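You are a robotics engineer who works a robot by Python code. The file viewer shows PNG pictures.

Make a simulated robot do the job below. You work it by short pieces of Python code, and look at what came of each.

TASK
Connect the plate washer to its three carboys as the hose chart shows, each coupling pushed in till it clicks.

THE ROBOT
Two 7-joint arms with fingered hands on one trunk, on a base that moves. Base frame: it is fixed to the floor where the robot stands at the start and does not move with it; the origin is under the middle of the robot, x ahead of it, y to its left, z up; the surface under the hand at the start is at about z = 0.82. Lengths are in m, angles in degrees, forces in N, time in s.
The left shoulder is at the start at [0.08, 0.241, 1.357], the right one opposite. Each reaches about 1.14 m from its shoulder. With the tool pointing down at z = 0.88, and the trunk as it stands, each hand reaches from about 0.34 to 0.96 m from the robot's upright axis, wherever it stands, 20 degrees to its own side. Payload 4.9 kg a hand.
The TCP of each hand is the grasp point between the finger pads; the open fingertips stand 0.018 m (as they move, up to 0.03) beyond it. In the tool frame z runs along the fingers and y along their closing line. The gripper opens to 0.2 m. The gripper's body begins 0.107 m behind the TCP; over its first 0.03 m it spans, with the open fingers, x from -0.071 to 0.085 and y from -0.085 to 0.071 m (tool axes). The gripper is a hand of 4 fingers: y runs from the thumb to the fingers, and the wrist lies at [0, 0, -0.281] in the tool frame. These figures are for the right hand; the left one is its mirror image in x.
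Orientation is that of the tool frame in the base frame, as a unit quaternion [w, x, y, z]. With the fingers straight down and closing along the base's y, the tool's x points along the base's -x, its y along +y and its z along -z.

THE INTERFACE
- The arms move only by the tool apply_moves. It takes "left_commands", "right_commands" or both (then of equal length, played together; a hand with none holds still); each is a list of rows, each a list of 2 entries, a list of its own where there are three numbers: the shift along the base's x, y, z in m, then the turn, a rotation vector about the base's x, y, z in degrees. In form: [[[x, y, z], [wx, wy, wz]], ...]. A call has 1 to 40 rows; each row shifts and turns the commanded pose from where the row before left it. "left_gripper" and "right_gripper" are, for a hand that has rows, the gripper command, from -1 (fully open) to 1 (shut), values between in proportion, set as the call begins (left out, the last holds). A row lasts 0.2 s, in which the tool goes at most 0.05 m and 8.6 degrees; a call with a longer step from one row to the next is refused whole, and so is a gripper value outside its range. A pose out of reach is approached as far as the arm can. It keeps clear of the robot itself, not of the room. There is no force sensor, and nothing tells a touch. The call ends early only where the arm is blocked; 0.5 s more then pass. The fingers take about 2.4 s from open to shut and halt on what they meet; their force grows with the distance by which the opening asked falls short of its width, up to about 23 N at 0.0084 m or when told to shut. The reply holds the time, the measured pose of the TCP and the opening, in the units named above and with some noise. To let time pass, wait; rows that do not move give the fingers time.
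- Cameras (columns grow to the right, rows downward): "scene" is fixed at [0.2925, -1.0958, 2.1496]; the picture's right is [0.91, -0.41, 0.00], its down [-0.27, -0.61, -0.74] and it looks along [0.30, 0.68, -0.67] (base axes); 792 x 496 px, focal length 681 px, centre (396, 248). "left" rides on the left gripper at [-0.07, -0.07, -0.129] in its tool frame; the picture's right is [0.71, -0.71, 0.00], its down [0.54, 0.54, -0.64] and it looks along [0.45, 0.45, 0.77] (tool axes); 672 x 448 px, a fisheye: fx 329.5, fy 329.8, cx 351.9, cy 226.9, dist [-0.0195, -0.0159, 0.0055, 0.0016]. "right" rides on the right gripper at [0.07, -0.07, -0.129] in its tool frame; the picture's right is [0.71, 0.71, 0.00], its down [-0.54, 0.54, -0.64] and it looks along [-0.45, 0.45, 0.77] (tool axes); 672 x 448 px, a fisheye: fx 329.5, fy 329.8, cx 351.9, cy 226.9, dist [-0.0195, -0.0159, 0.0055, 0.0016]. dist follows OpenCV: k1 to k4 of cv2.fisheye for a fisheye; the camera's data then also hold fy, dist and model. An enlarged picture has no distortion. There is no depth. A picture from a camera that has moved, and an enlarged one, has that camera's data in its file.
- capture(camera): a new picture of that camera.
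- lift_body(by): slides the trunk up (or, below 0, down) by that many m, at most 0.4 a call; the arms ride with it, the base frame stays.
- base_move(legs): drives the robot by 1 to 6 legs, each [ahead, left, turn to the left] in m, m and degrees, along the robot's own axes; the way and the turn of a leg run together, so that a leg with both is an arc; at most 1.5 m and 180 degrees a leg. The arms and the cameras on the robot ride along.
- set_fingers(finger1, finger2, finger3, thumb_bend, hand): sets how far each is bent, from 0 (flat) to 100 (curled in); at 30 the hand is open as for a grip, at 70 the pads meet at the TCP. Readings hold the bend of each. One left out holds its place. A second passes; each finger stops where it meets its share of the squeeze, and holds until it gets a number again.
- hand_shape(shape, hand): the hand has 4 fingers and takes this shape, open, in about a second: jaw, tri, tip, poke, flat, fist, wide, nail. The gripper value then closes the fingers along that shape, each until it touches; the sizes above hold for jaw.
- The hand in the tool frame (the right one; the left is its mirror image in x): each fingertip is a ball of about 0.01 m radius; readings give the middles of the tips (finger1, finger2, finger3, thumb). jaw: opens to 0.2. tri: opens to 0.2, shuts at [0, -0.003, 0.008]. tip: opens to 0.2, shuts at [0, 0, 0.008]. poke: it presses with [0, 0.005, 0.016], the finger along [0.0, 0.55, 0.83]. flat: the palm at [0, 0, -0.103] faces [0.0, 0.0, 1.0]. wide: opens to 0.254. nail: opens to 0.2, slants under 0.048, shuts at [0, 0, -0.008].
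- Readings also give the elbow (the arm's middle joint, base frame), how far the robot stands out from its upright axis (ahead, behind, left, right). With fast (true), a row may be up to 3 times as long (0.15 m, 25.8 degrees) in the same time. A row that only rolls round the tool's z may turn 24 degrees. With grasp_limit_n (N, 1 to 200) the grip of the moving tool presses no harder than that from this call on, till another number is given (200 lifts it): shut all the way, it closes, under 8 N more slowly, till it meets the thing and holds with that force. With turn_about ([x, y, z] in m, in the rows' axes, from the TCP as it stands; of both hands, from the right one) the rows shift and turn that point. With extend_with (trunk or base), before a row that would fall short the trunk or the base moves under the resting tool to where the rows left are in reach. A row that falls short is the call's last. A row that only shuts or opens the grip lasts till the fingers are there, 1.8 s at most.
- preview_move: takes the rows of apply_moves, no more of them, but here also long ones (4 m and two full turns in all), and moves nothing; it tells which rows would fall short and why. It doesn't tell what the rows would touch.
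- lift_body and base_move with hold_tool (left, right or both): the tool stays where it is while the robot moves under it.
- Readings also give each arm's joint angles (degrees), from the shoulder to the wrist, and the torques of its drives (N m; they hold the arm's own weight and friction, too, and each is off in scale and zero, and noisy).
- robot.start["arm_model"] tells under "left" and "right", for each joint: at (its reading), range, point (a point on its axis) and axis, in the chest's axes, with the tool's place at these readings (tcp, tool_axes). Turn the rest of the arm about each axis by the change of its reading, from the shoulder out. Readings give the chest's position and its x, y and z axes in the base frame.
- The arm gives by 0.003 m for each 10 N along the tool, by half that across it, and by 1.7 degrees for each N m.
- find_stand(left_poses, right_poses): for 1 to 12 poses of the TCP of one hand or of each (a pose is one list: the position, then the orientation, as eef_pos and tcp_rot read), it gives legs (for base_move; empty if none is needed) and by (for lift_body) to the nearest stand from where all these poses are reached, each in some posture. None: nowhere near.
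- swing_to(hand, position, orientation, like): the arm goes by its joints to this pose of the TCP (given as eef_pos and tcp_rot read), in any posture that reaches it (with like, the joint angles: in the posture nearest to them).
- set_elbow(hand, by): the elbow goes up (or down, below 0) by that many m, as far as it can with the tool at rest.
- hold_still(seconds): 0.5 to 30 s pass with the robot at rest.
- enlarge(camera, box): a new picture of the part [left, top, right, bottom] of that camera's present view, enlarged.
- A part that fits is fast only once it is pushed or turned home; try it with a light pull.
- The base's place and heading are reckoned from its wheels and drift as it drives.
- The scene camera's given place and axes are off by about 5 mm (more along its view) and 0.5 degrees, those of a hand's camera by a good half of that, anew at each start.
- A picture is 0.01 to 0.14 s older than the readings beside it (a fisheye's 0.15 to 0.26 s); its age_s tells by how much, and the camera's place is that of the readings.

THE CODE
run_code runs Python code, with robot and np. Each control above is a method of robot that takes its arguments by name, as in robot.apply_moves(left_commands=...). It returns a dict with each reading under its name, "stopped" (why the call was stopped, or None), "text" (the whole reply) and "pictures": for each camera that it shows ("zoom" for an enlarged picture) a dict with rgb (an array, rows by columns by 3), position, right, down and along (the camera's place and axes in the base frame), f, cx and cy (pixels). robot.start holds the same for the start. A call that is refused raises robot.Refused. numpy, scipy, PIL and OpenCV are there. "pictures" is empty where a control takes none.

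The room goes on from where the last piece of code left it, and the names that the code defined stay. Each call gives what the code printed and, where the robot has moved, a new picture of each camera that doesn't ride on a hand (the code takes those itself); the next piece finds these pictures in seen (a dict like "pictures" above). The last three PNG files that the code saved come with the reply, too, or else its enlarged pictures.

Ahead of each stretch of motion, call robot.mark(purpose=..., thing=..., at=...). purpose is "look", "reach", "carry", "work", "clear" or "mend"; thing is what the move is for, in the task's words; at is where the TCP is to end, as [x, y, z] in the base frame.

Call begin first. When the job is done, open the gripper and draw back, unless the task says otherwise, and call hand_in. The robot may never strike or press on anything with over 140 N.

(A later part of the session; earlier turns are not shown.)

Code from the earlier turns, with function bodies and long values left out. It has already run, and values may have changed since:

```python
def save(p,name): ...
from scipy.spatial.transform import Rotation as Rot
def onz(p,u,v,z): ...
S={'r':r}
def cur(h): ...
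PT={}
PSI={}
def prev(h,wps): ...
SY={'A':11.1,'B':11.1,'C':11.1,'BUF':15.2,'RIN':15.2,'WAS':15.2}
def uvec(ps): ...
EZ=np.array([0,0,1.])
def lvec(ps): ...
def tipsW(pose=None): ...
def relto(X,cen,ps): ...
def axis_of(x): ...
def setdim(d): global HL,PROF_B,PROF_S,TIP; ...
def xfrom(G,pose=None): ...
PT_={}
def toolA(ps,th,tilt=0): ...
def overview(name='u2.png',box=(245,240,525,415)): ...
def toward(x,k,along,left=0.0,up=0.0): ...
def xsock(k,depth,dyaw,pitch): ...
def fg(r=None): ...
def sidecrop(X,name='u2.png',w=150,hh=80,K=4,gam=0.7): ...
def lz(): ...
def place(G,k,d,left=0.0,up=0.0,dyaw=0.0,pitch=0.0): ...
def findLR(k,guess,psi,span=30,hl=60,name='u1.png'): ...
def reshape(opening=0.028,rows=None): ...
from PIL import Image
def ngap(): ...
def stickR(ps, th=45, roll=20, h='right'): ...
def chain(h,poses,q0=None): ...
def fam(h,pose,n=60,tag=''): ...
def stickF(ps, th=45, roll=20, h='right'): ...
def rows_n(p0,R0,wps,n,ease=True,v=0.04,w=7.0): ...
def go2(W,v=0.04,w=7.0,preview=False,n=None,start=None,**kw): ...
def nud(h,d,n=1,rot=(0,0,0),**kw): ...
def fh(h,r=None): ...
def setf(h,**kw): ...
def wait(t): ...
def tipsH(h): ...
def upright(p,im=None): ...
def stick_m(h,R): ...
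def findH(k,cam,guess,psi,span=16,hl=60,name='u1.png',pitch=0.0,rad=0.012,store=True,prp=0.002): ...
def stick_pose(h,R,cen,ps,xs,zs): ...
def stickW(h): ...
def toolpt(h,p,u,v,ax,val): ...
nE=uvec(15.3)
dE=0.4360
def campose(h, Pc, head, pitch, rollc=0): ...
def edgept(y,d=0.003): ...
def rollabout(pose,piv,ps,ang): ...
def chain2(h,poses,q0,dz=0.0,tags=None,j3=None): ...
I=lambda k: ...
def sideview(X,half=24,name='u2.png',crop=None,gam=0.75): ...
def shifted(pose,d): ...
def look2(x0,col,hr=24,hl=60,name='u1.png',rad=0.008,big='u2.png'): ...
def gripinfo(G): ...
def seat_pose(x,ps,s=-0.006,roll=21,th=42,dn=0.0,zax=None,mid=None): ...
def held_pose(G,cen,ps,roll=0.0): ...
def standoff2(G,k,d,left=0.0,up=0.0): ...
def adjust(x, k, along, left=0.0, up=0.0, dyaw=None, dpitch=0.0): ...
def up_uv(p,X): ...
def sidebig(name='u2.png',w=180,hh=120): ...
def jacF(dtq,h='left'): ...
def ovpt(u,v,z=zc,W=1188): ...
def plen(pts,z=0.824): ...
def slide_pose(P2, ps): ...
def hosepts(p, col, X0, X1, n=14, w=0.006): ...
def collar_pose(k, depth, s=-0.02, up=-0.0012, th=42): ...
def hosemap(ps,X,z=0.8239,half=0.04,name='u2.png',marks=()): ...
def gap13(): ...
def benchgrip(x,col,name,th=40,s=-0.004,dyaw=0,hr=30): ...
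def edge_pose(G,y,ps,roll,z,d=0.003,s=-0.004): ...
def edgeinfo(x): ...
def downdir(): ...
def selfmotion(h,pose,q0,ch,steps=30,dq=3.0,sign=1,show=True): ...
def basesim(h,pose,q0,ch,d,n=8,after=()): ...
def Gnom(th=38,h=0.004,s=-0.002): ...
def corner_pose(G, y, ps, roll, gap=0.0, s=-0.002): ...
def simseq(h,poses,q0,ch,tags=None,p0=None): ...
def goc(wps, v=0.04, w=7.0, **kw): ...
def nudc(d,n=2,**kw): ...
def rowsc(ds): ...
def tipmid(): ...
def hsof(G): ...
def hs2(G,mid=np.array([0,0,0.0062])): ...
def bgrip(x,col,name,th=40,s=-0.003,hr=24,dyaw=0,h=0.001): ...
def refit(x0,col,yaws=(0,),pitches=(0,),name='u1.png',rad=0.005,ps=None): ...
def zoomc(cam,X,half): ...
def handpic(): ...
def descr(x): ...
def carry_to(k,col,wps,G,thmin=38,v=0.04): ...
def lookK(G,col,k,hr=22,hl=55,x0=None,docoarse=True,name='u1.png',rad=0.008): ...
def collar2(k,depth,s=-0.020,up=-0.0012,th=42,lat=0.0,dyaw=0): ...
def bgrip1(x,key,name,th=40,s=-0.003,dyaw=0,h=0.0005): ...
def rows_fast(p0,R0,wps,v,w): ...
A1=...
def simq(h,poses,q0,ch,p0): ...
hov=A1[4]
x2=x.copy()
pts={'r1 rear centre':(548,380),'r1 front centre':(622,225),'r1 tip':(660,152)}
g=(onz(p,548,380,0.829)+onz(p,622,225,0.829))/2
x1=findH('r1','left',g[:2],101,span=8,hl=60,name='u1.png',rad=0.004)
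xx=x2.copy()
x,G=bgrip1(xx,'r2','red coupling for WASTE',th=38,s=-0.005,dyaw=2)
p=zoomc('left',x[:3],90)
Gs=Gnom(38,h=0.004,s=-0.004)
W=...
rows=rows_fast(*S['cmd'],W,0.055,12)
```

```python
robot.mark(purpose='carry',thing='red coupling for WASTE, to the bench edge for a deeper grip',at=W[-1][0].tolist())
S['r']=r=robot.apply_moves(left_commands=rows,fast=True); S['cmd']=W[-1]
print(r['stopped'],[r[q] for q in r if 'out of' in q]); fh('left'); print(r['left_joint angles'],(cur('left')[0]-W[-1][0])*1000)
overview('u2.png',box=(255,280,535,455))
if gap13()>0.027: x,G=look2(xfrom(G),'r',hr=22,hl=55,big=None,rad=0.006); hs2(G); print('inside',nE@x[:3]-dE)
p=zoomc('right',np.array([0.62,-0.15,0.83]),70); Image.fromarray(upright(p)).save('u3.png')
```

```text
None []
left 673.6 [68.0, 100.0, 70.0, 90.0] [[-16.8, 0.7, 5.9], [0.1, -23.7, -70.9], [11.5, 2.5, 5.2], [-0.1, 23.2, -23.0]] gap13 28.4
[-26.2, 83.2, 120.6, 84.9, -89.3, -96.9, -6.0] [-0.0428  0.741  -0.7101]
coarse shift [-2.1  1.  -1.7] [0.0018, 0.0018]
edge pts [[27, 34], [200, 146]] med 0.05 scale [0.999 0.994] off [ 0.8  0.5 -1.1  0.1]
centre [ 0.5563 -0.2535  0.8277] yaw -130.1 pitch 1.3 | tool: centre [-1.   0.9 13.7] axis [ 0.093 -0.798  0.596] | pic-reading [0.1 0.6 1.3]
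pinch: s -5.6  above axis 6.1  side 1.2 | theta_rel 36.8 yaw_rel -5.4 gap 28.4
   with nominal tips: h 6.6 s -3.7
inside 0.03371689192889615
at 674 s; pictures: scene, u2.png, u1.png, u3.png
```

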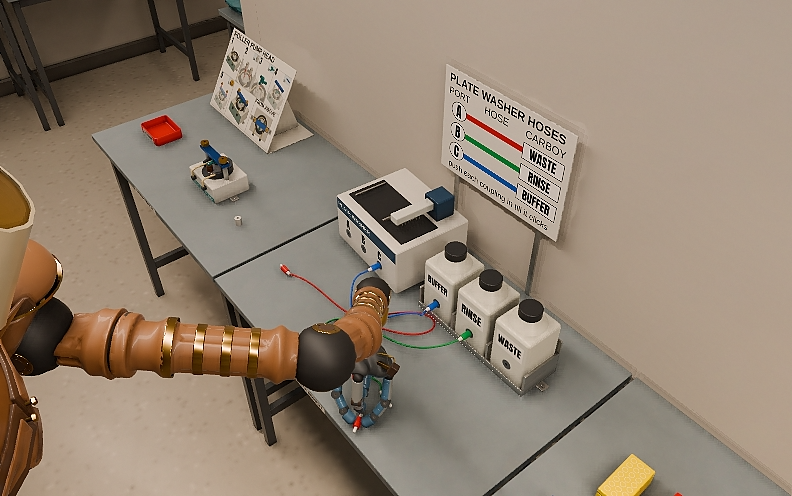

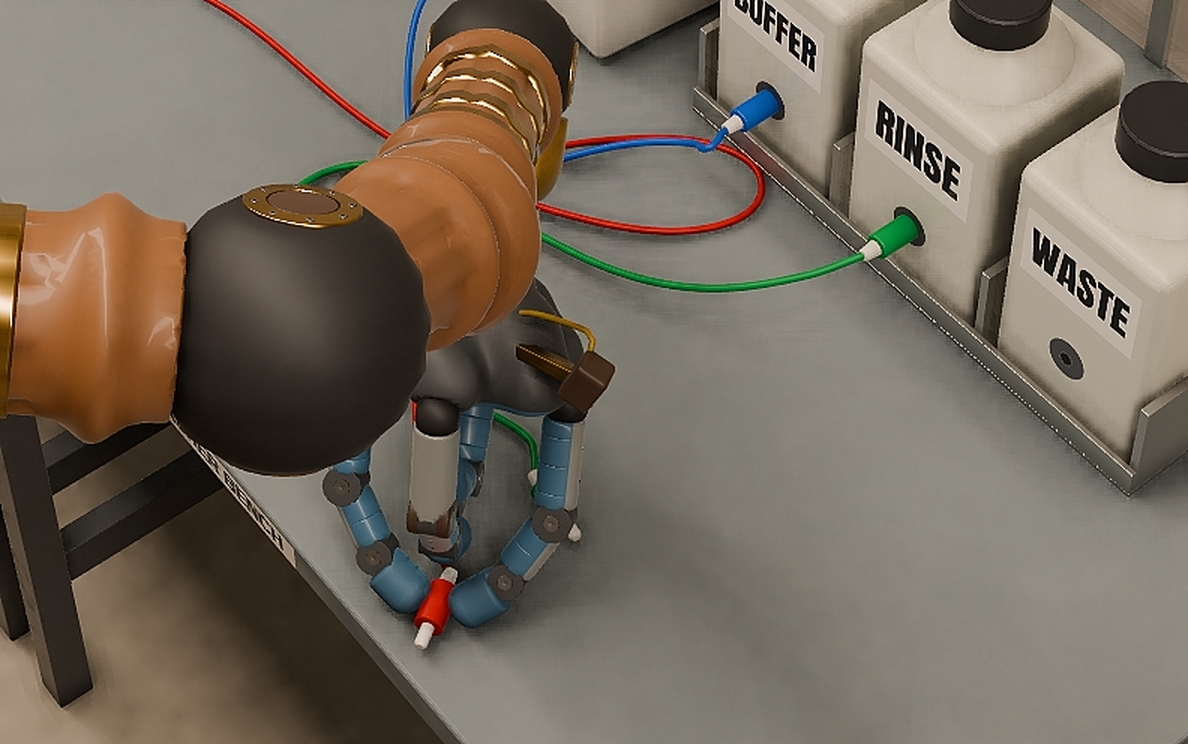

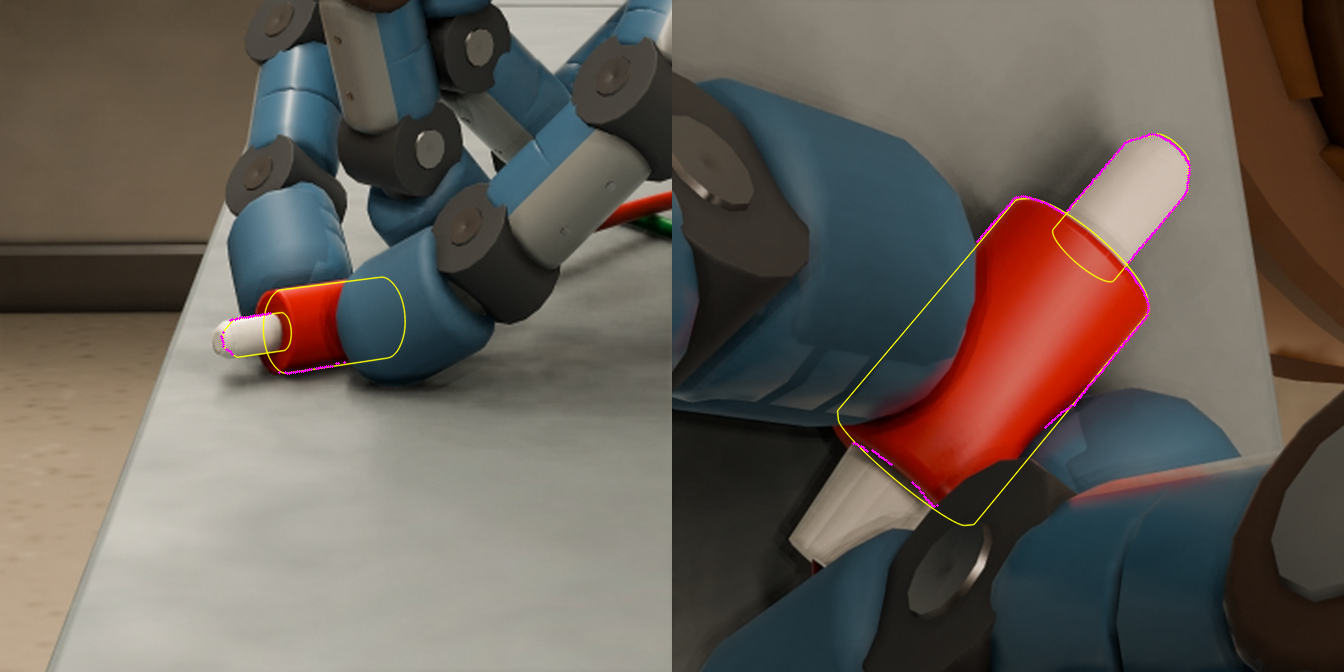

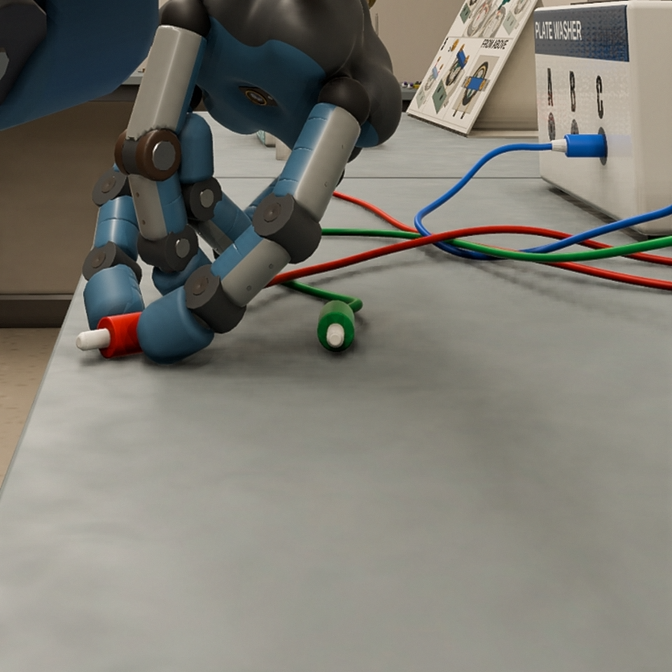

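```python
S['cmd']=S['lp']
def seatP(X,ps,roll,th=40,h=0.0008,mid=(0,0,0.0075)):
    # open tips' middle at h over the axis point X
    R=Rot.from_rotvec(uvec(ps)*np.radians(roll)).as_matrix()@toolA(ps,th); down=R@np.array([0,np.sin(np.radians(th)),np.cos(np.radians(th))])
    return np.array(X)-h*down-R@np.array(mid),R
def seatinfo(pose):
    T=tipsW(pose); print('tips inside',((T[[0,2]]@nE-dE)*1000).round(1),'heights',((T[[0,2],2]-0.8215)*1000).round(1))
X=edgept(-0.275,0.002); X[2]=0.828
Xm=edgept(-0.266,0.018); Xm[2]=0.829
wa=seatP(Xm,-112,5,th=38,h=0.0058); wb=seatP(X,-98,20,th=38,h=0.0050); wc=seatP(X,-98,20,th=38,h=0.0008)
for w_ in (wa,wb,wc): seatinfo(w_)
rr=prev('left',[wa,wb,wc])
if 'every row' in rr['text']:
    robot.mark(purpose='carry',thing='red coupling for WASTE, to the bench edge for a deeper grip',at=wc[0].tolist())
    goc([wa,wb,wc],v=0.012,w=6); fh('left'); print((cur('left')[0]-S['cmd'][0])*1000)
    robot.mark(purpose='work',thing='red coupling, eased deeper into the pinch at the bench edge',at=wc[0].tolist())
    setf('left',finger1=67.4,finger3=67.4); print((cur('left')[0]-S['cmd'][0])*1000)
    x0=np.r_[X+0.004*uvec(-112),np.radians(-112),0]
    S['zright']=zoomc('right',x0[:3],20); S['zleft']=zoomc('left',x0[:3],55)
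    x,G=refit(x0,'r',yaws=(-12,-4,4,12),pitches=(0,),rad=0.007); q=edgeinfo(x); hs2(G,np.array([tipmid()[0],0,0.0077])); print(relto(tipsW(),x[:3],np.degrees(x[3])),'centre inside',(nE@x[:3]-dE)*1000)
```

```text
tips inside [31.8 10.5] heights [15.6 12.5]
tips inside [15.3 -8.2] heights [17.7  7.5]
tips inside [16.6 -6.9] heights [13.8  3.6]
every row is in reach
left fingertips at the last pose, as now bent (base frame): [[0.544, -0.277, 0.834], [0.506, -0.244, 0.899], [0.517, -0.271, 0.824], [0.53, -0.239, 0.837]]
left 675.9 [67.0, 100.0, 71.0, 91.0] [[-18.1, 0.4, 6.8], [-0.1, -23.0, -69.3], [10.5, 1.7, 4.3], [-0.1, 23.2, -23.0]] gap13 28.7
[-1.7957  0.0081 -0.1054]
left 677.2 [66.0, 100.0, 67.0, 89.0] [[-20.0, 1.4, 8.0], [-0.5, -24.7, -68.8], [19.8, 1.6, 5.0], [0.7, 21.3, -21.0]] gap13 39.9
[-1.0957 -0.4919 -1.3054]
edge pts [[117, 40], [287, 125]] med 0.04 scale [1.008 1.004] off [ 0.7  0.2 -0.7 -0.1]
centre [ 0.5221 -0.2783  0.8283] yaw -121.4 pitch 2.5 | tool: centre [ 3.5 -3.   7.2] axis [ 0.358 -0.834  0.419] | pic-reading [-1.7 -1.2  0.2]
pinch: s -5.4  above axis -1.4  side 1.8 | theta_rel 26.7 yaw_rel -21.0 gap 39.9
axis at pinch: inside edge -0.6 height -1.4 | tips inside [ 18.5 -15.6] heights [ 3.8 68.9 -7.9  6.7]
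   with nominal tips: h -1.8 s -3.6
[[-13.9  20.8   4.9]
 [-20.3 -31.   70. ]
 [ -0.6 -14.9  -6.9]
 [-35.4 -13.7   7.7]] centre inside -5.847789803966441
at 677 s; pictures: scene, u1.png
```

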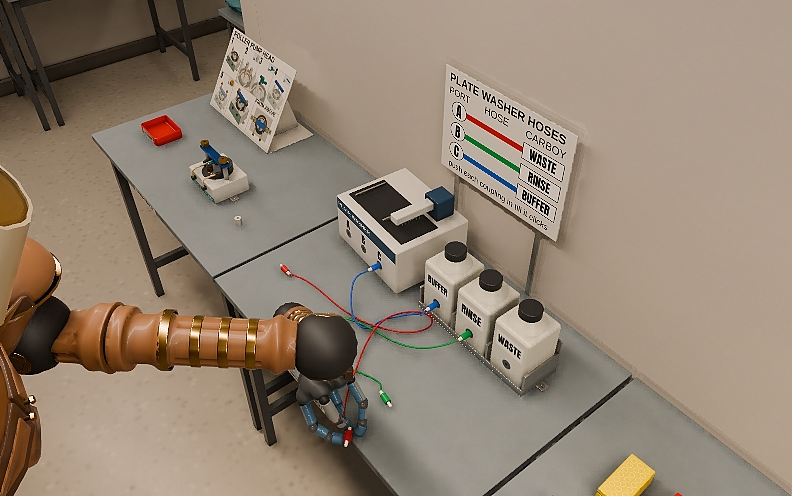

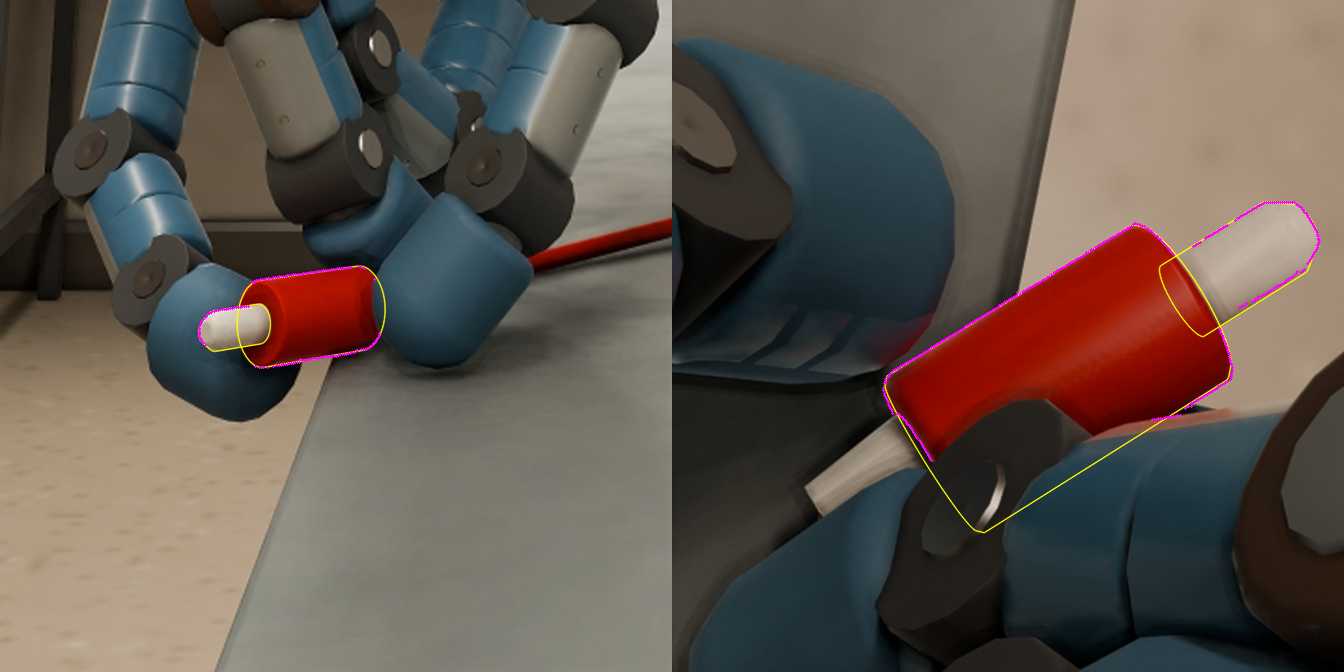

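```python
S['cmd']=S['lp']
X=x[:3]-0.003*axis_of(x)+0.0012*lvec(-120); X[2]=0.8283
sp=seatP(X,-118,19,th=40,h=0.0002,mid=(0,0.0006,0.0070)); seatinfo(sp)
rr=prev('left',[sp])
if 'every row' in rr['text']:
    robot.mark(purpose='reach',thing='red coupling at the bench edge, deep grip',at=sp[0].tolist())
    goc([sp],v=0.004,w=4); fh('left'); print(S['r']['left_joint angles'])
    x0=x.copy(); x0[3]=np.radians(-128); x0[4]=0
    S['zright']=zoomc('right',x0[:3],20); S['zleft']=zoomc('left',x0[:3],55)
    x,G=refit(x0,'r',yaws=(-8,0,8),pitches=(-5,2),rad=0.007); q=edgeinfo(x); hs2(G,np.array([tipmid()[0],0,0.0077])); print(relto(tipsW(),x[:3],np.degrees(x[3])),'centre inside',(nE@x[:3]-dE)*1000)
```

```text
tips inside [ 11.2 -15.3] heights [12.3  1.4]
every row is in reach
left fingertips at the last pose, as now bent (base frame): [[0.544, -0.288, 0.832], [0.518, -0.241, 0.897], [0.509, -0.266, 0.821], [0.538, -0.247, 0.835]]
left 679.4 [66.0, 100.0, 67.0, 88.0] [[-18.6, 0.7, 7.9], [-0.5, -24.7, -68.8], [20.2, 1.2, 5.1], [0.7, 21.3, -21.0]] gap13 38.9
[-26.1, 85.1, 127.4, 100.5, -74.7, -98.0, -26.2]
edge pts [[92, 43], [339, 166]] med 0.03 scale [1.014 1.011] off [ 1.3  0.5 -1.5  0.4]
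centre [ 0.5245 -0.2779  0.8297] yaw -138.0 pitch 10.8 | tool: centre [ 0.9 -3.8  8.2] axis [ 0.254 -0.891  0.376] | pic-reading [ 0.9 -0.   0.3]
pinch: s -4.9  above axis -0.3  side -1.2 | theta_rel 22.8 yaw_rel -14.7 gap 38.9
axis at pinch: inside edge 0.3 height -0.5 | tips inside [ 12.2 -13.4] heights [ 3.6 69.1 -6.9  6. ]
   with nominal tips: h -1.1 s -3.6
[[ -9.3  16.3   3.3]
 [-23.5 -32.3  68.8]
 [  1.3 -19.6  -7.2]
 [-34.4 -15.2   5.7]] centre inside -3.416575950210776
at 680 s; pictures: scene, u1.png
```

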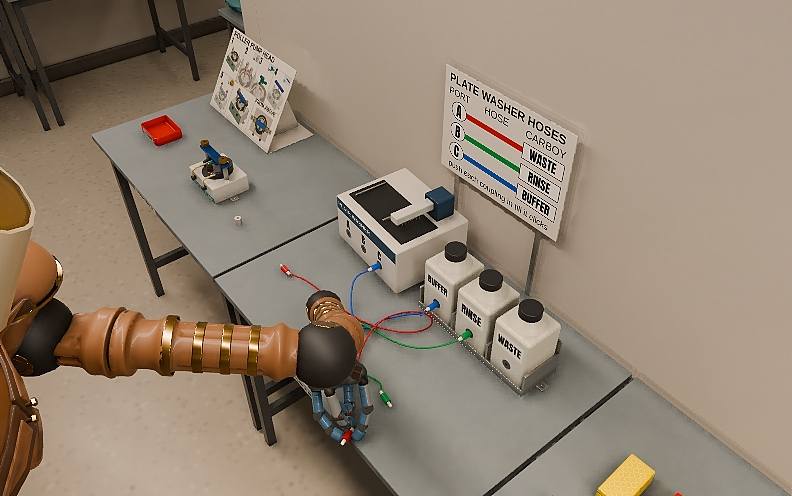

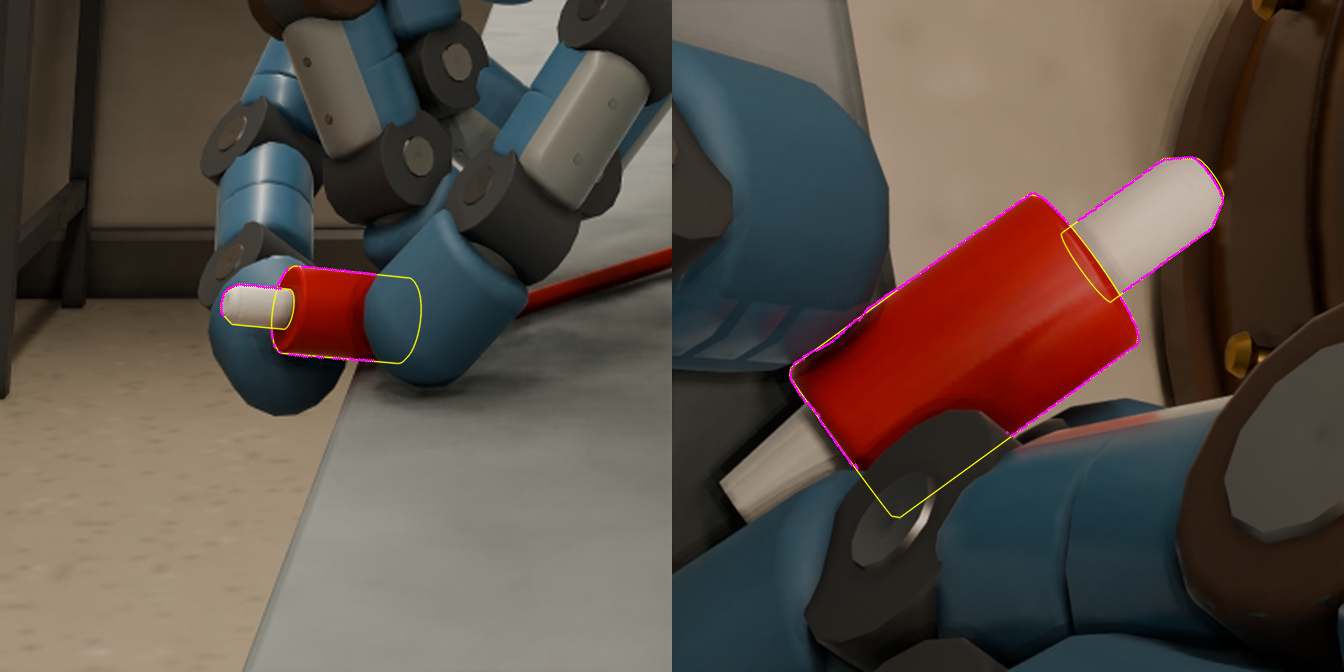

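```python
S['cmd']=S['lp']
setf('left',thumb_bend=100)
X=x[:3]-0.0028*axis_of(x)+0.0005*lvec(-135); X[2]=0.8282
sp=seatP(X,-130,18,th=40,h=0.0002,mid=(0.0006,0.0006,0.0070)); seatinfo(sp)
rr=prev('left',[sp])
if 'every row' in rr['text']:
    robot.mark(purpose='reach',thing='red coupling at the bench edge, deep grip',at=sp[0].tolist())
    goc([sp],v=0.004,w=4); fh('left'); print(S['r']['left_joint angles'])
    x0=x.copy(); x0[3]=np.radians(-142); x0[4]=np.radians(3)
    S['zright']=zoomc('right',x0[:3],20); S['zleft']=zoomc('left',x0[:3],55)
    x,G=refit(x0,'r',yaws=(-8,0,8),pitches=(-5,0,5),rad=0.007); q=edgeinfo(x); hs2(G,np.array([tipmid()[0],0,0.0077])); print(relto(tipsW(),x[:3],np.degrees(x[3])),'centre inside',(nE@x[:3]-dE)*1000)
```

```text
left 681.4 [69.0, 100.0, 67.0, 91.0] [[-14.1, -1.0, 7.1], [-0.2, -22.7, -69.1], [19.1, 1.2, 5.9], [0.5, 25.4, -26.8]] gap13 33.3
tips inside [ 6.  -9.9] heights [12.3  1.6]
every row is in reach
left fingertips at the last pose, as now bent (base frame): [[0.538, -0.287, 0.833], [0.529, -0.238, 0.898], [0.513, -0.265, 0.823], [0.55, -0.244, 0.838]]
left 683.4 [68.0, 100.0, 67.0, 90.0] [[-14.5, -3.0, 8.1], [-0.4, -22.3, -72.7], [18.7, 1.7, 7.3], [-0.4, 24.9, -31.5]] gap13 33.5
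[-26.8, 83.1, 124.9, 94.0, -80.6, -99.5, -29.2]
edge pts [[34, 39], [220, 152]] med 0.05 scale [1.003 1.008] off [ 1.3  0.5 -1.4  0.6]
centre [ 0.5267 -0.2738  0.8275] yaw -123.0 pitch 1.4 | tool: centre [1.8 3.4 4.2] axis [-0.122 -0.747  0.654] | pic-reading [-0.2  1.4  1.3]
pinch: s 5.3  above axis 0.0  side -1.0 | theta_rel 41.2 yaw_rel 7.0 gap 33.5
axis at pinch: inside edge -5.0 height -1.8 | tips inside [  2.  -12.2] heights [ 2.9 69.1 -9.6 10.1]
   with nominal tips: h -0.4 s 4.8
[[ 10.3  15.    4.8]
 [-31.5 -16.2  71. ]
 [  2.5 -15.1  -7.7]
 [-38.3   3.7  12. ]] centre inside -0.2409819175683836
at 684 s; pictures: scene, u1.png
```

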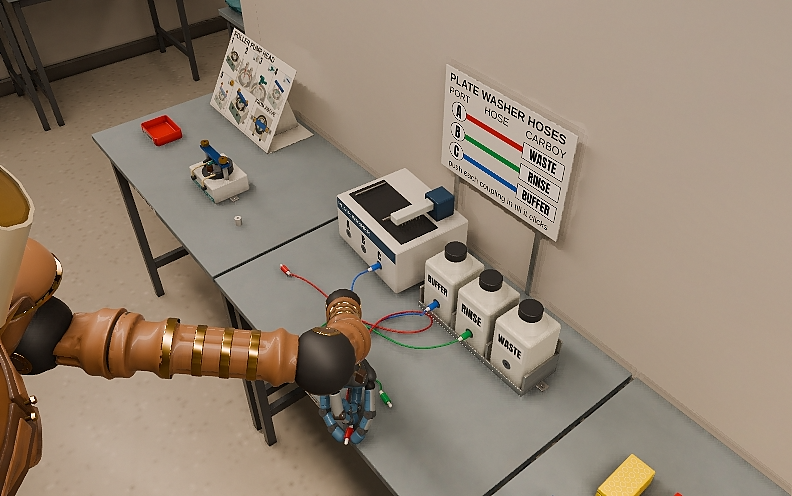

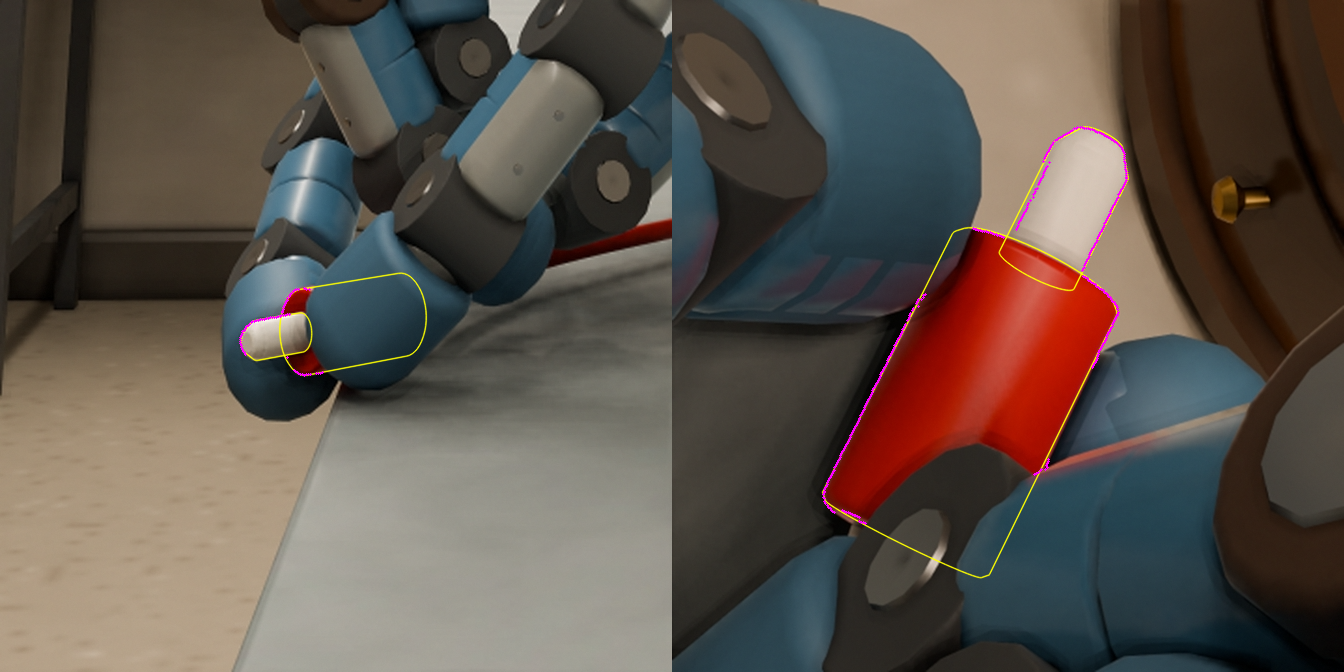

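```python
S['cmd']=S['lp']
setf('left',finger1=66.6,finger3=66.6)
X=x[:3]+0.0*axis_of(x); X[2]=0.8277
sp=seatP(X,-123,18,th=40,h=0.0,mid=(0.0005,0.0,0.0075)); seatinfo(sp)
goc([sp],v=0.004,w=4); fh('left')
x0=x.copy()
S['zright']=zoomc('right',x0[:3],20); S['zleft']=zoomc('left',x0[:3],55)
x,G=refit(x0,'r',yaws=(-12,-6,0,6),pitches=(0,),rad=0.007); q=edgeinfo(x); hs2(G,np.array([tipmid()[0],0,0.0077])); print(relto(tipsW(),x[:3],np.degrees(x[3])),'centre inside',(nE@x[:3]-dE)*1000)
```

```text
left 684.8 [66.0, 100.0, 66.0, 90.0] [[-19.9, -0.4, 7.6], [0.4, -21.8, -72.8], [20.2, 0.3, 7.5], [-0.7, 24.3, -32.2]] gap13 40.1
tips inside [ 12.4 -12.5] heights [12.7 -0.1]
left 686.1 [66.0, 100.0, 66.0, 90.0] [[-19.9, -0.4, 7.6], [0.4, -21.0, -74.4], [20.2, 0.3, 7.5], [0.3, 26.1, -31.7]] gap13 40.1
edge pts [[64, 40], [337, 151]] med 0.03 scale [1.011 1.022] off [ 1.2  0.4 -1.3  0.4]
centre [ 0.5267 -0.273   0.8277] yaw -122.0 pitch 0.2 | tool: centre [1.9 0.3 8.2] axis [-0.02  -0.769  0.639] | pic-reading [0.5 0.9 1.4]
pinch: s -0.1  above axis 0.7  side 1.7 | theta_rel 39.8 yaw_rel 1.1 gap 40.1
axis at pinch: inside edge -0.6 height -1.7 | tips inside [ 12.9 -12. ] heights [ 4.5 70.7 -8.3 10.9]
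   with nominal tips: h 0.6 s -0.1
[[  1.5  20.5   6.2]
 [-35.7 -21.9  72.4]
 [  0.3 -17.5  -6.6]
 [-44.4  -2.2  12.6]] centre inside 0.048854419879007516
at 686 s; pictures: scene, u1.png
```

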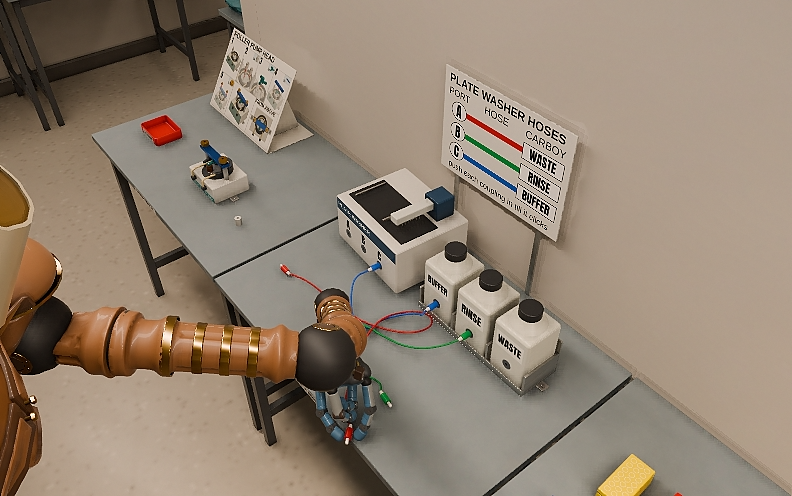

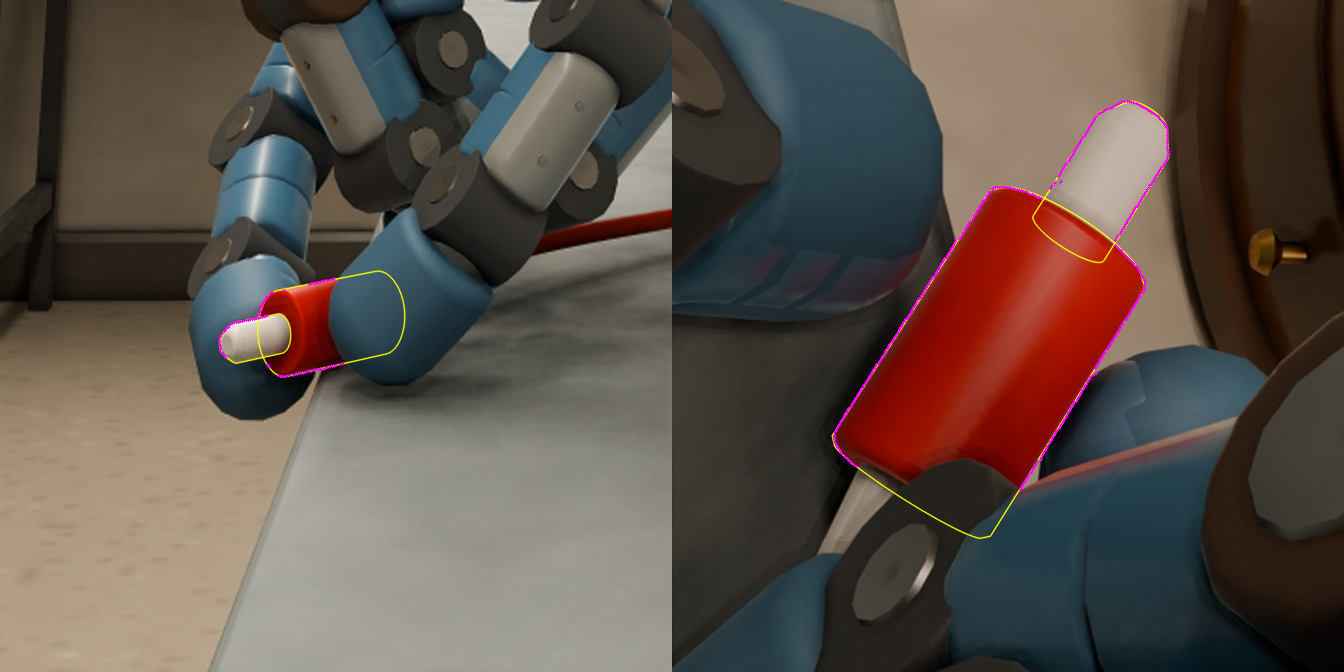

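```python
Gt=Gnom(39,h=0.001,s=0)
def wW(G): return [held_pose(G,[0.60,-0.315,0.866],-88,5),held_pose(G,[0.77,-0.325,0.878],-30)]
rr=prev('left',wW(Gt)+[standoff2(Gt,'WAS',-0.013,0.002),standoff2(Gt,'WAS',0.02)])
setf('left',finger1=90,finger3=90)
x,G=look2(x,'r',hr=20,hl=55,big=None,rad=0.004); h_=hs2(G); q=edgeinfo(x)
if -0.0005<h_<0.0022 and 0.027<gap13()<0.032 and 'every row' in rr['text']:
    p0,R0=S['lp']
    x,G=carry_to('WAS','r',[(p0+0.016*EZ+0.001*nE,R0)]+wW(G),G)
```

```text
every row is in reach
left fingertips at the last pose, as now bent (base frame): [[0.914, -0.255, 0.877], [0.885, -0.284, 0.954], [0.924, -0.294, 0.877], [0.875, -0.286, 0.891]]
left 687.4 [69.0, 100.0, 69.0, 91.0] [[-14.3, -0.2, 5.9], [0.4, -21.0, -74.4], [16.4, 0.0, 5.1], [0.3, 26.1, -31.7]] gap13 30.7
coarse shift [0.3 1.8 1.8] [0.0014, 0.0014]
edge pts [[50, 39], [189, 158]] med 0.04 scale [1.01  1.015] off [ 1.3  0.4 -1.5  0.4]
centre [ 0.5271 -0.2713  0.8288] yaw -122.8 pitch 2.3 | tool: centre [2.  0.6 6.2] axis [-0.018 -0.793  0.609] | pic-reading [0.5 0.8 1.4]
pinch: s 0.1  above axis 0.9  side 0.9 | theta_rel 37.5 yaw_rel 1.0 gap 30.7
   with nominal tips: h 0.3 s 0.5
axis at pinch: inside edge 0.0 height -0.5 | tips inside [10. -9.] heights [ 3.7 70.5 -5.3 10.7]
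left 692.3 [69.0, 100.0, 69.0, 91.0] [[-14.3, -0.2, 5.9], [0.4, -21.0, -74.4], [15.9, 0.3, 5.2], [0.3, 26.1, -31.7]] gap13 30.2
[-38.6, 91.9, 127.5, 78.6, -62.2, -21.9, 125.9]
r ring WAS shift mm [ 2.5 -0.7] scale% 0.2 score 0.89
l ring WAS shift mm [0.8 0.9] scale% -0.2 score 0.9
coarse shift [-2.3 -0.1  2.7] [0.0005, 0.0005]
edge pts [[29, 0], [201, 151]] med 0.03 scale [1.005 0.995] off [ 0.1 -0.1  0.2 -0.1]
centre [ 0.8841 -0.282   0.878 ] yaw 12.3 pitch 4.4 | tool: centre [-1.1  1.4  3.8] axis [ 0.028 -0.829  0.559] | pic-reading [-0.  -2.1  1.6]
pinch: s 2.2  above axis -0.7  side -1.8 | theta_rel 34.0 yaw_rel -1.6 gap 30.2
TIP vs WAS along -15.5 left 1.0 up 3.7 | dyaw -2.9 pitch 4.4
   with nominal tips: h -1.2 s 2.6
at 694 s; pictures: scene, u1.png, u2.png
```

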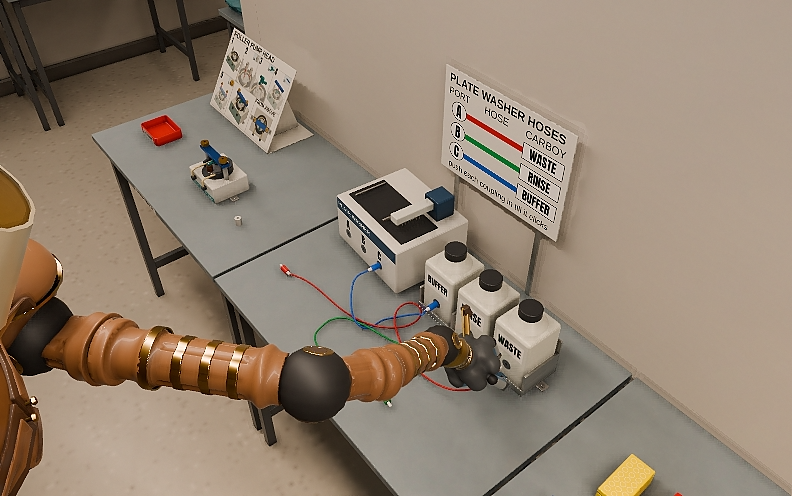

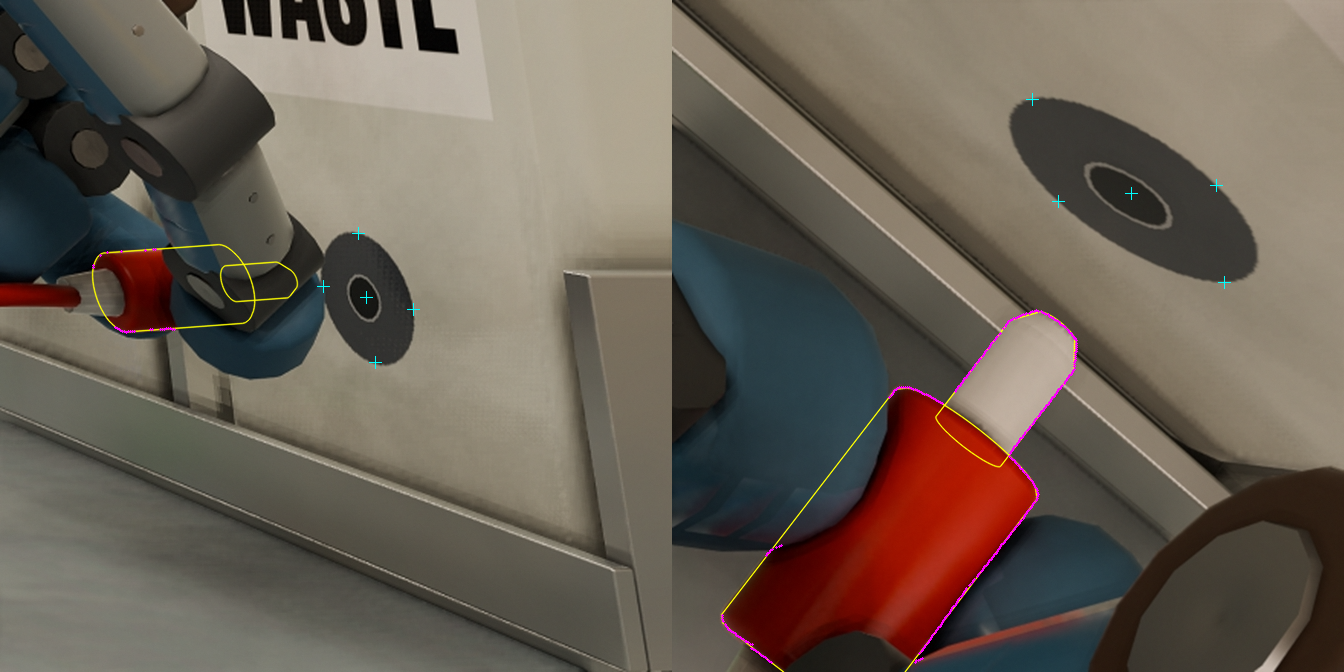

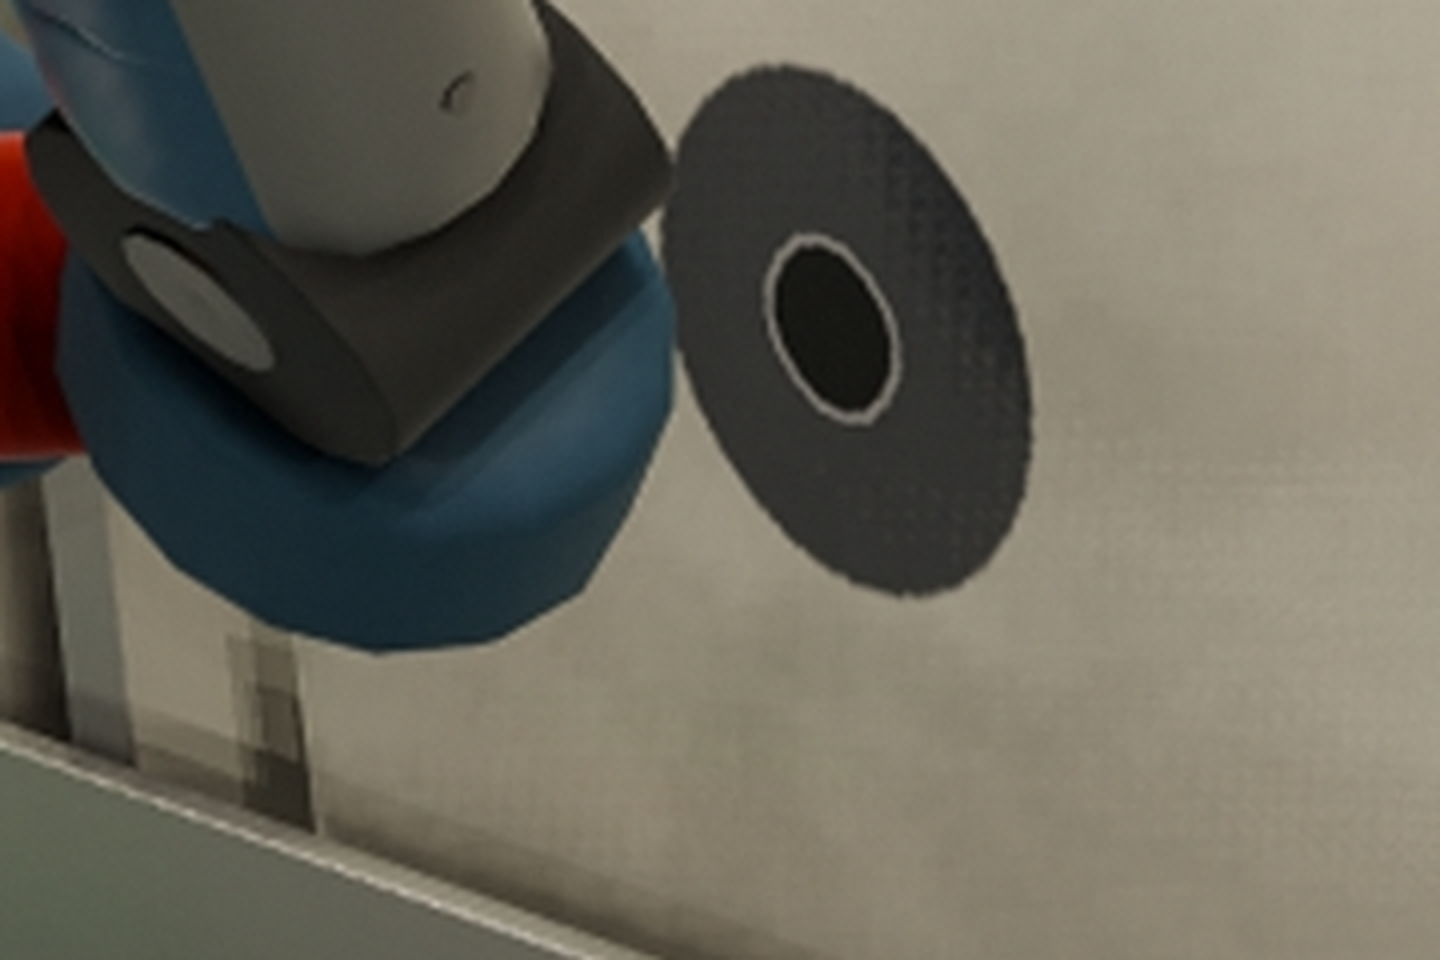

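```python
k='WAS'; u_=uvec(SY[k]); l_=lvec(SY[k])
def adjustc(x,k,along,left=0.0,up=0.0,dyaw=None,dpitch=0.0):
    ps_,xn=adjust(x,k,along,left,up,dyaw,dpitch); S['cmd']=cur('left'); return ps_,xn
ps_,xn=adjustc(x,k,-0.002,0.0,0.0,dpitch=-1.5)
robot.mark(purpose='work',thing='red coupling into WASTE',at=(ps_[0]+0.01*u_).tolist())
goc([ps_],v=0.007,w=3); tq0=np.array(S['r']['left_joint torques']); fh('left')
x,G=lookK(G,'r',k,x0=xn,hl=50,rad=0.004); hs2(G)
d=relto(x[:3]+TIP*axis_of(x),PT[k],SY[k])[0]
if abs(d[1])<2 and abs(d[2])<2 and -4<d[0]<0:
    d1=toward(x,k,-0.0007,0,0); rowsc([(d1,1),(0.005*u_,2)])
    fh('left'); print(S['r']['left_joint angles'],jacF(np.array(S['r']['left_joint torques'])-tq0))
    x,G=lookK(G,'r',k,x0=xsock(k,0.0038,0,3),hl=50,docoarse=False,name='u2.png'); hs2(G)
```

```text
left 696.1 [69.0, 100.0, 69.0, 91.0] [[-14.2, -0.5, 5.5], [0.3, -21.4, -75.2], [15.9, 0.3, 5.2], [-0.1, 26.6, -33.3]] gap13 30.1
r ring WAS shift mm [2.3 0.3] scale% 0.7 score 0.25
l ring WAS shift mm [-1.   0.5] scale% -0.5 score 0.68
coarse shift [-0.3  0.  -1.6] [0.0002, 0.0002]
edge pts [[45, 0], [225, 100]] med 0.02 scale [1.008 1.001] off [ 0. -0.  0. -0.]
centre [ 0.8972 -0.2804  0.8733] yaw 14.2 pitch 4.8 | tool: centre [0.3 0.6 4. ] axis [ 0.049 -0.848  0.527] | pic-reading [-1.8 -0.8  1.1]
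pinch: s 1.3  above axis -0.7  side -0.5 | theta_rel 31.9 yaw_rel -2.8 gap 30.1
TIP vs WAS along -2.5 left -0.0 up -0.8 | dyaw -1.0 pitch 4.8
   with nominal tips: h -1.5 s 1.6
left 699.5 [70.0, 100.0, 69.0, 92.0] [[-13.5, 0.6, 6.0], [-0.1, -22.4, -74.7], [15.1, 1.1, 5.0], [-0.1, 26.6, -33.3]] gap13 28.6
[-36.5, 90.8, 126.9, 72.2, -79.9, -21.0, 145.9] [1.0017 0.1574 0.9575]
r ring WAS shift mm [-1.4 -1. ] scale% 0.6 score 0.14
l ring WAS shift mm [-0.5  0.1] scale% -0.3 score 0.63
edge pts [[48, 0], [207, 98]] med 0.02 scale [1.009 0.997] off [ 0. -0.  0. -0.]
centre [ 0.9018 -0.2792  0.8745] yaw 15.3 pitch 5.0 | tool: centre [-0.1  1.7  3.1] axis [ 0.031 -0.852  0.523] | pic-reading [ 0.2  0.3 -0.4]
pinch: s 2.0  above axis -1.6  side -0.8 | theta_rel 31.5 yaw_rel -1.8 gap 28.6
TIP vs WAS along 2.2 left 0.4 up 0.4 | dyaw 0.1 pitch 5.0
   with nominal tips: h -1.8 s 3.1
at 700 s; pictures: scene, u1.png, u2.png
```

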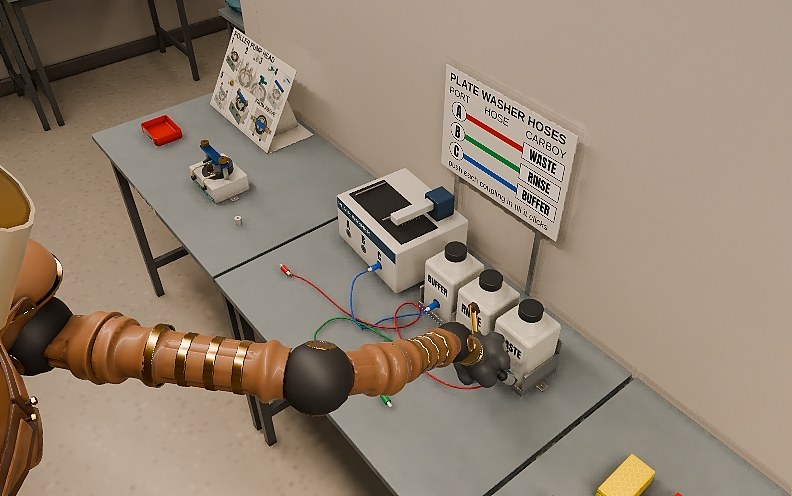

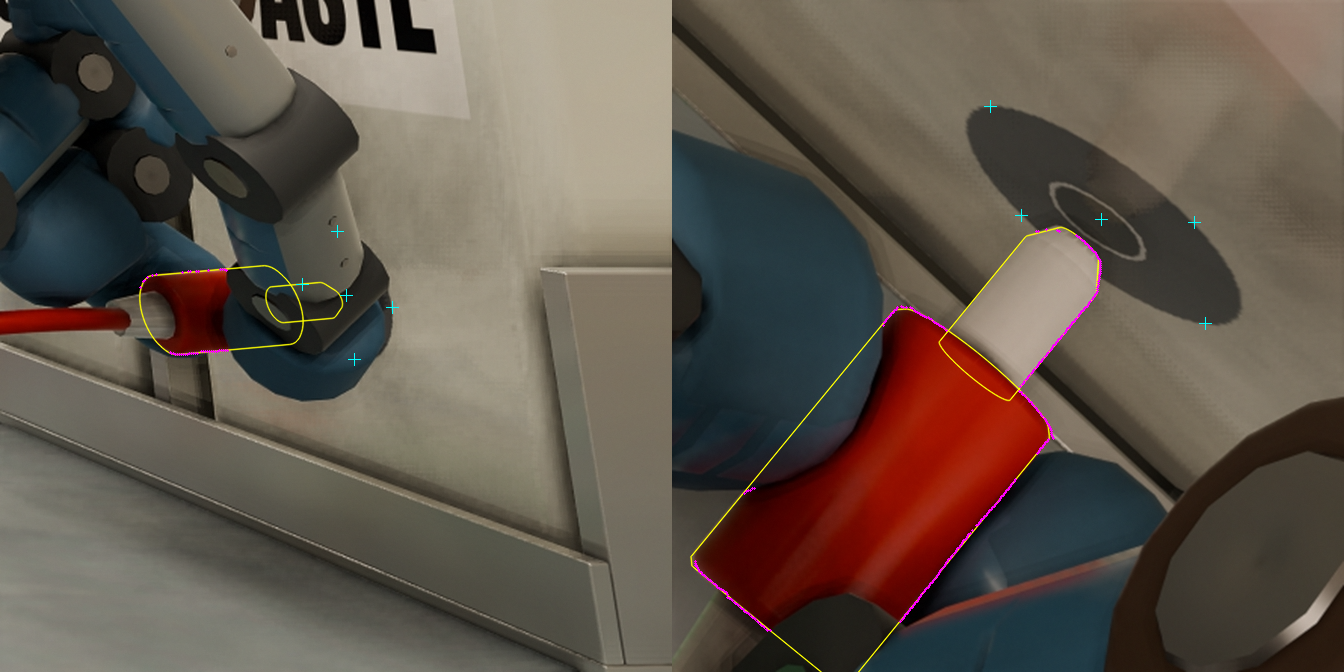

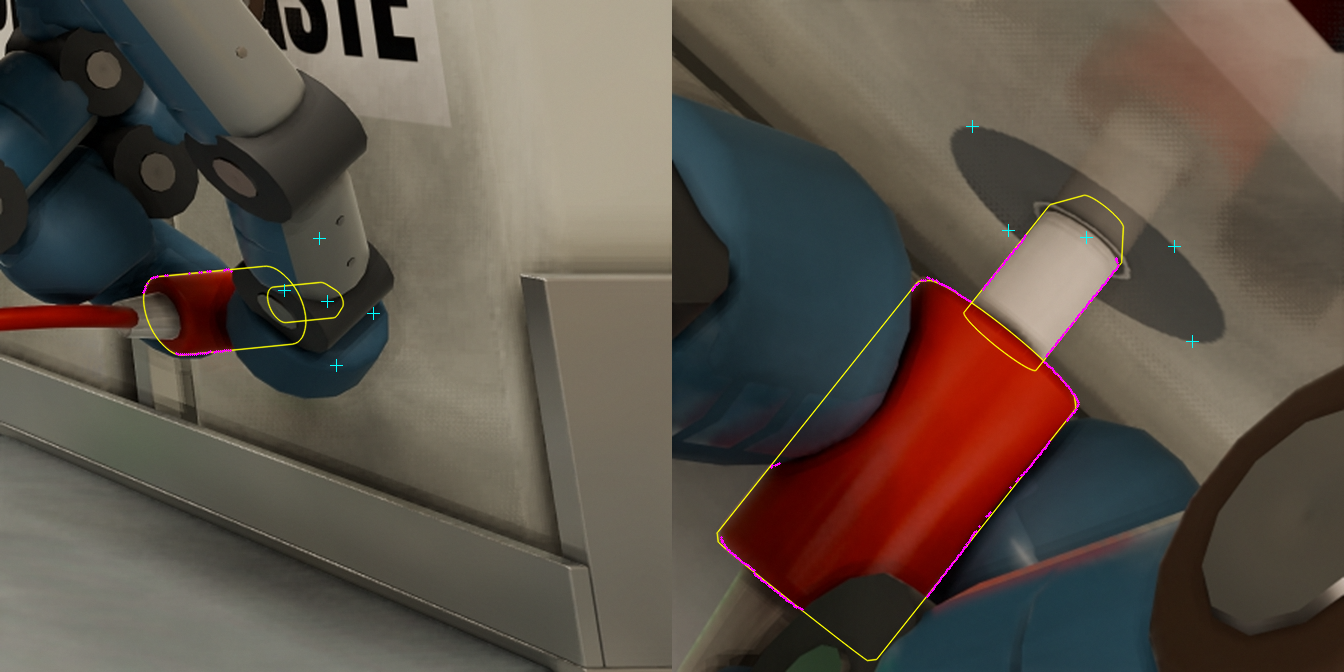

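```python
rowsc([(0.002*u_+0.0008*EZ,1),(0.002*u_+0.0022*EZ,2),(0.0085*u_+0.0016*EZ,4)])
fh('left'); print(S['r']['left_joint angles'],jacF(np.array(S['r']['left_joint torques'])-tq0),[S['r'][q] for q in S['r'] if 'out of' in q])
x,G=lookK(G,'r',k,x0=xsock(k,0.0075,0,1.5),hl=50,docoarse=False); hs2(G)
```

```text
left 701.4 [70.0, 100.0, 69.0, 90.0] [[-13.8, 4.3, 5.4], [0.7, -22.1, -75.7], [15.0, 5.0, 4.3], [-0.1, 26.6, -33.3]] gap13 28.8
[-35.5, 90.1, 125.7, 69.8, -83.5, -22.3, 150.1] [8.1739 2.3198 3.0196] []
r ring WAS shift mm [-4.1 -5.4] scale% -0.0 score 0.07
l ring WAS shift mm [ 0.2 -1.2] scale% 0.9 score 0.4
edge pts [[30, 0], [186, 14]] med 0.02 scale [0.999 0.999] off [ 0.1 -0.   0.1 -0. ]
centre [ 0.9084 -0.2768  0.8764] yaw 14.8 pitch 1.5 | tool: centre [0.1 6.3 2.8] axis [ 0.039 -0.821  0.57 ] | pic-reading [ 0.1 -0.2  1.3]
pinch: s 2.5  above axis -0.7  side -0.4 | theta_rel 34.8 yaw_rel -2.3 gap 28.8
TIP vs WAS along 9.4 left 0.8 up 0.8 | dyaw -0.4 pitch 1.5
   with nominal tips: h 0.8 s 7.1
at 701 s; pictures: scene, u1.png
```

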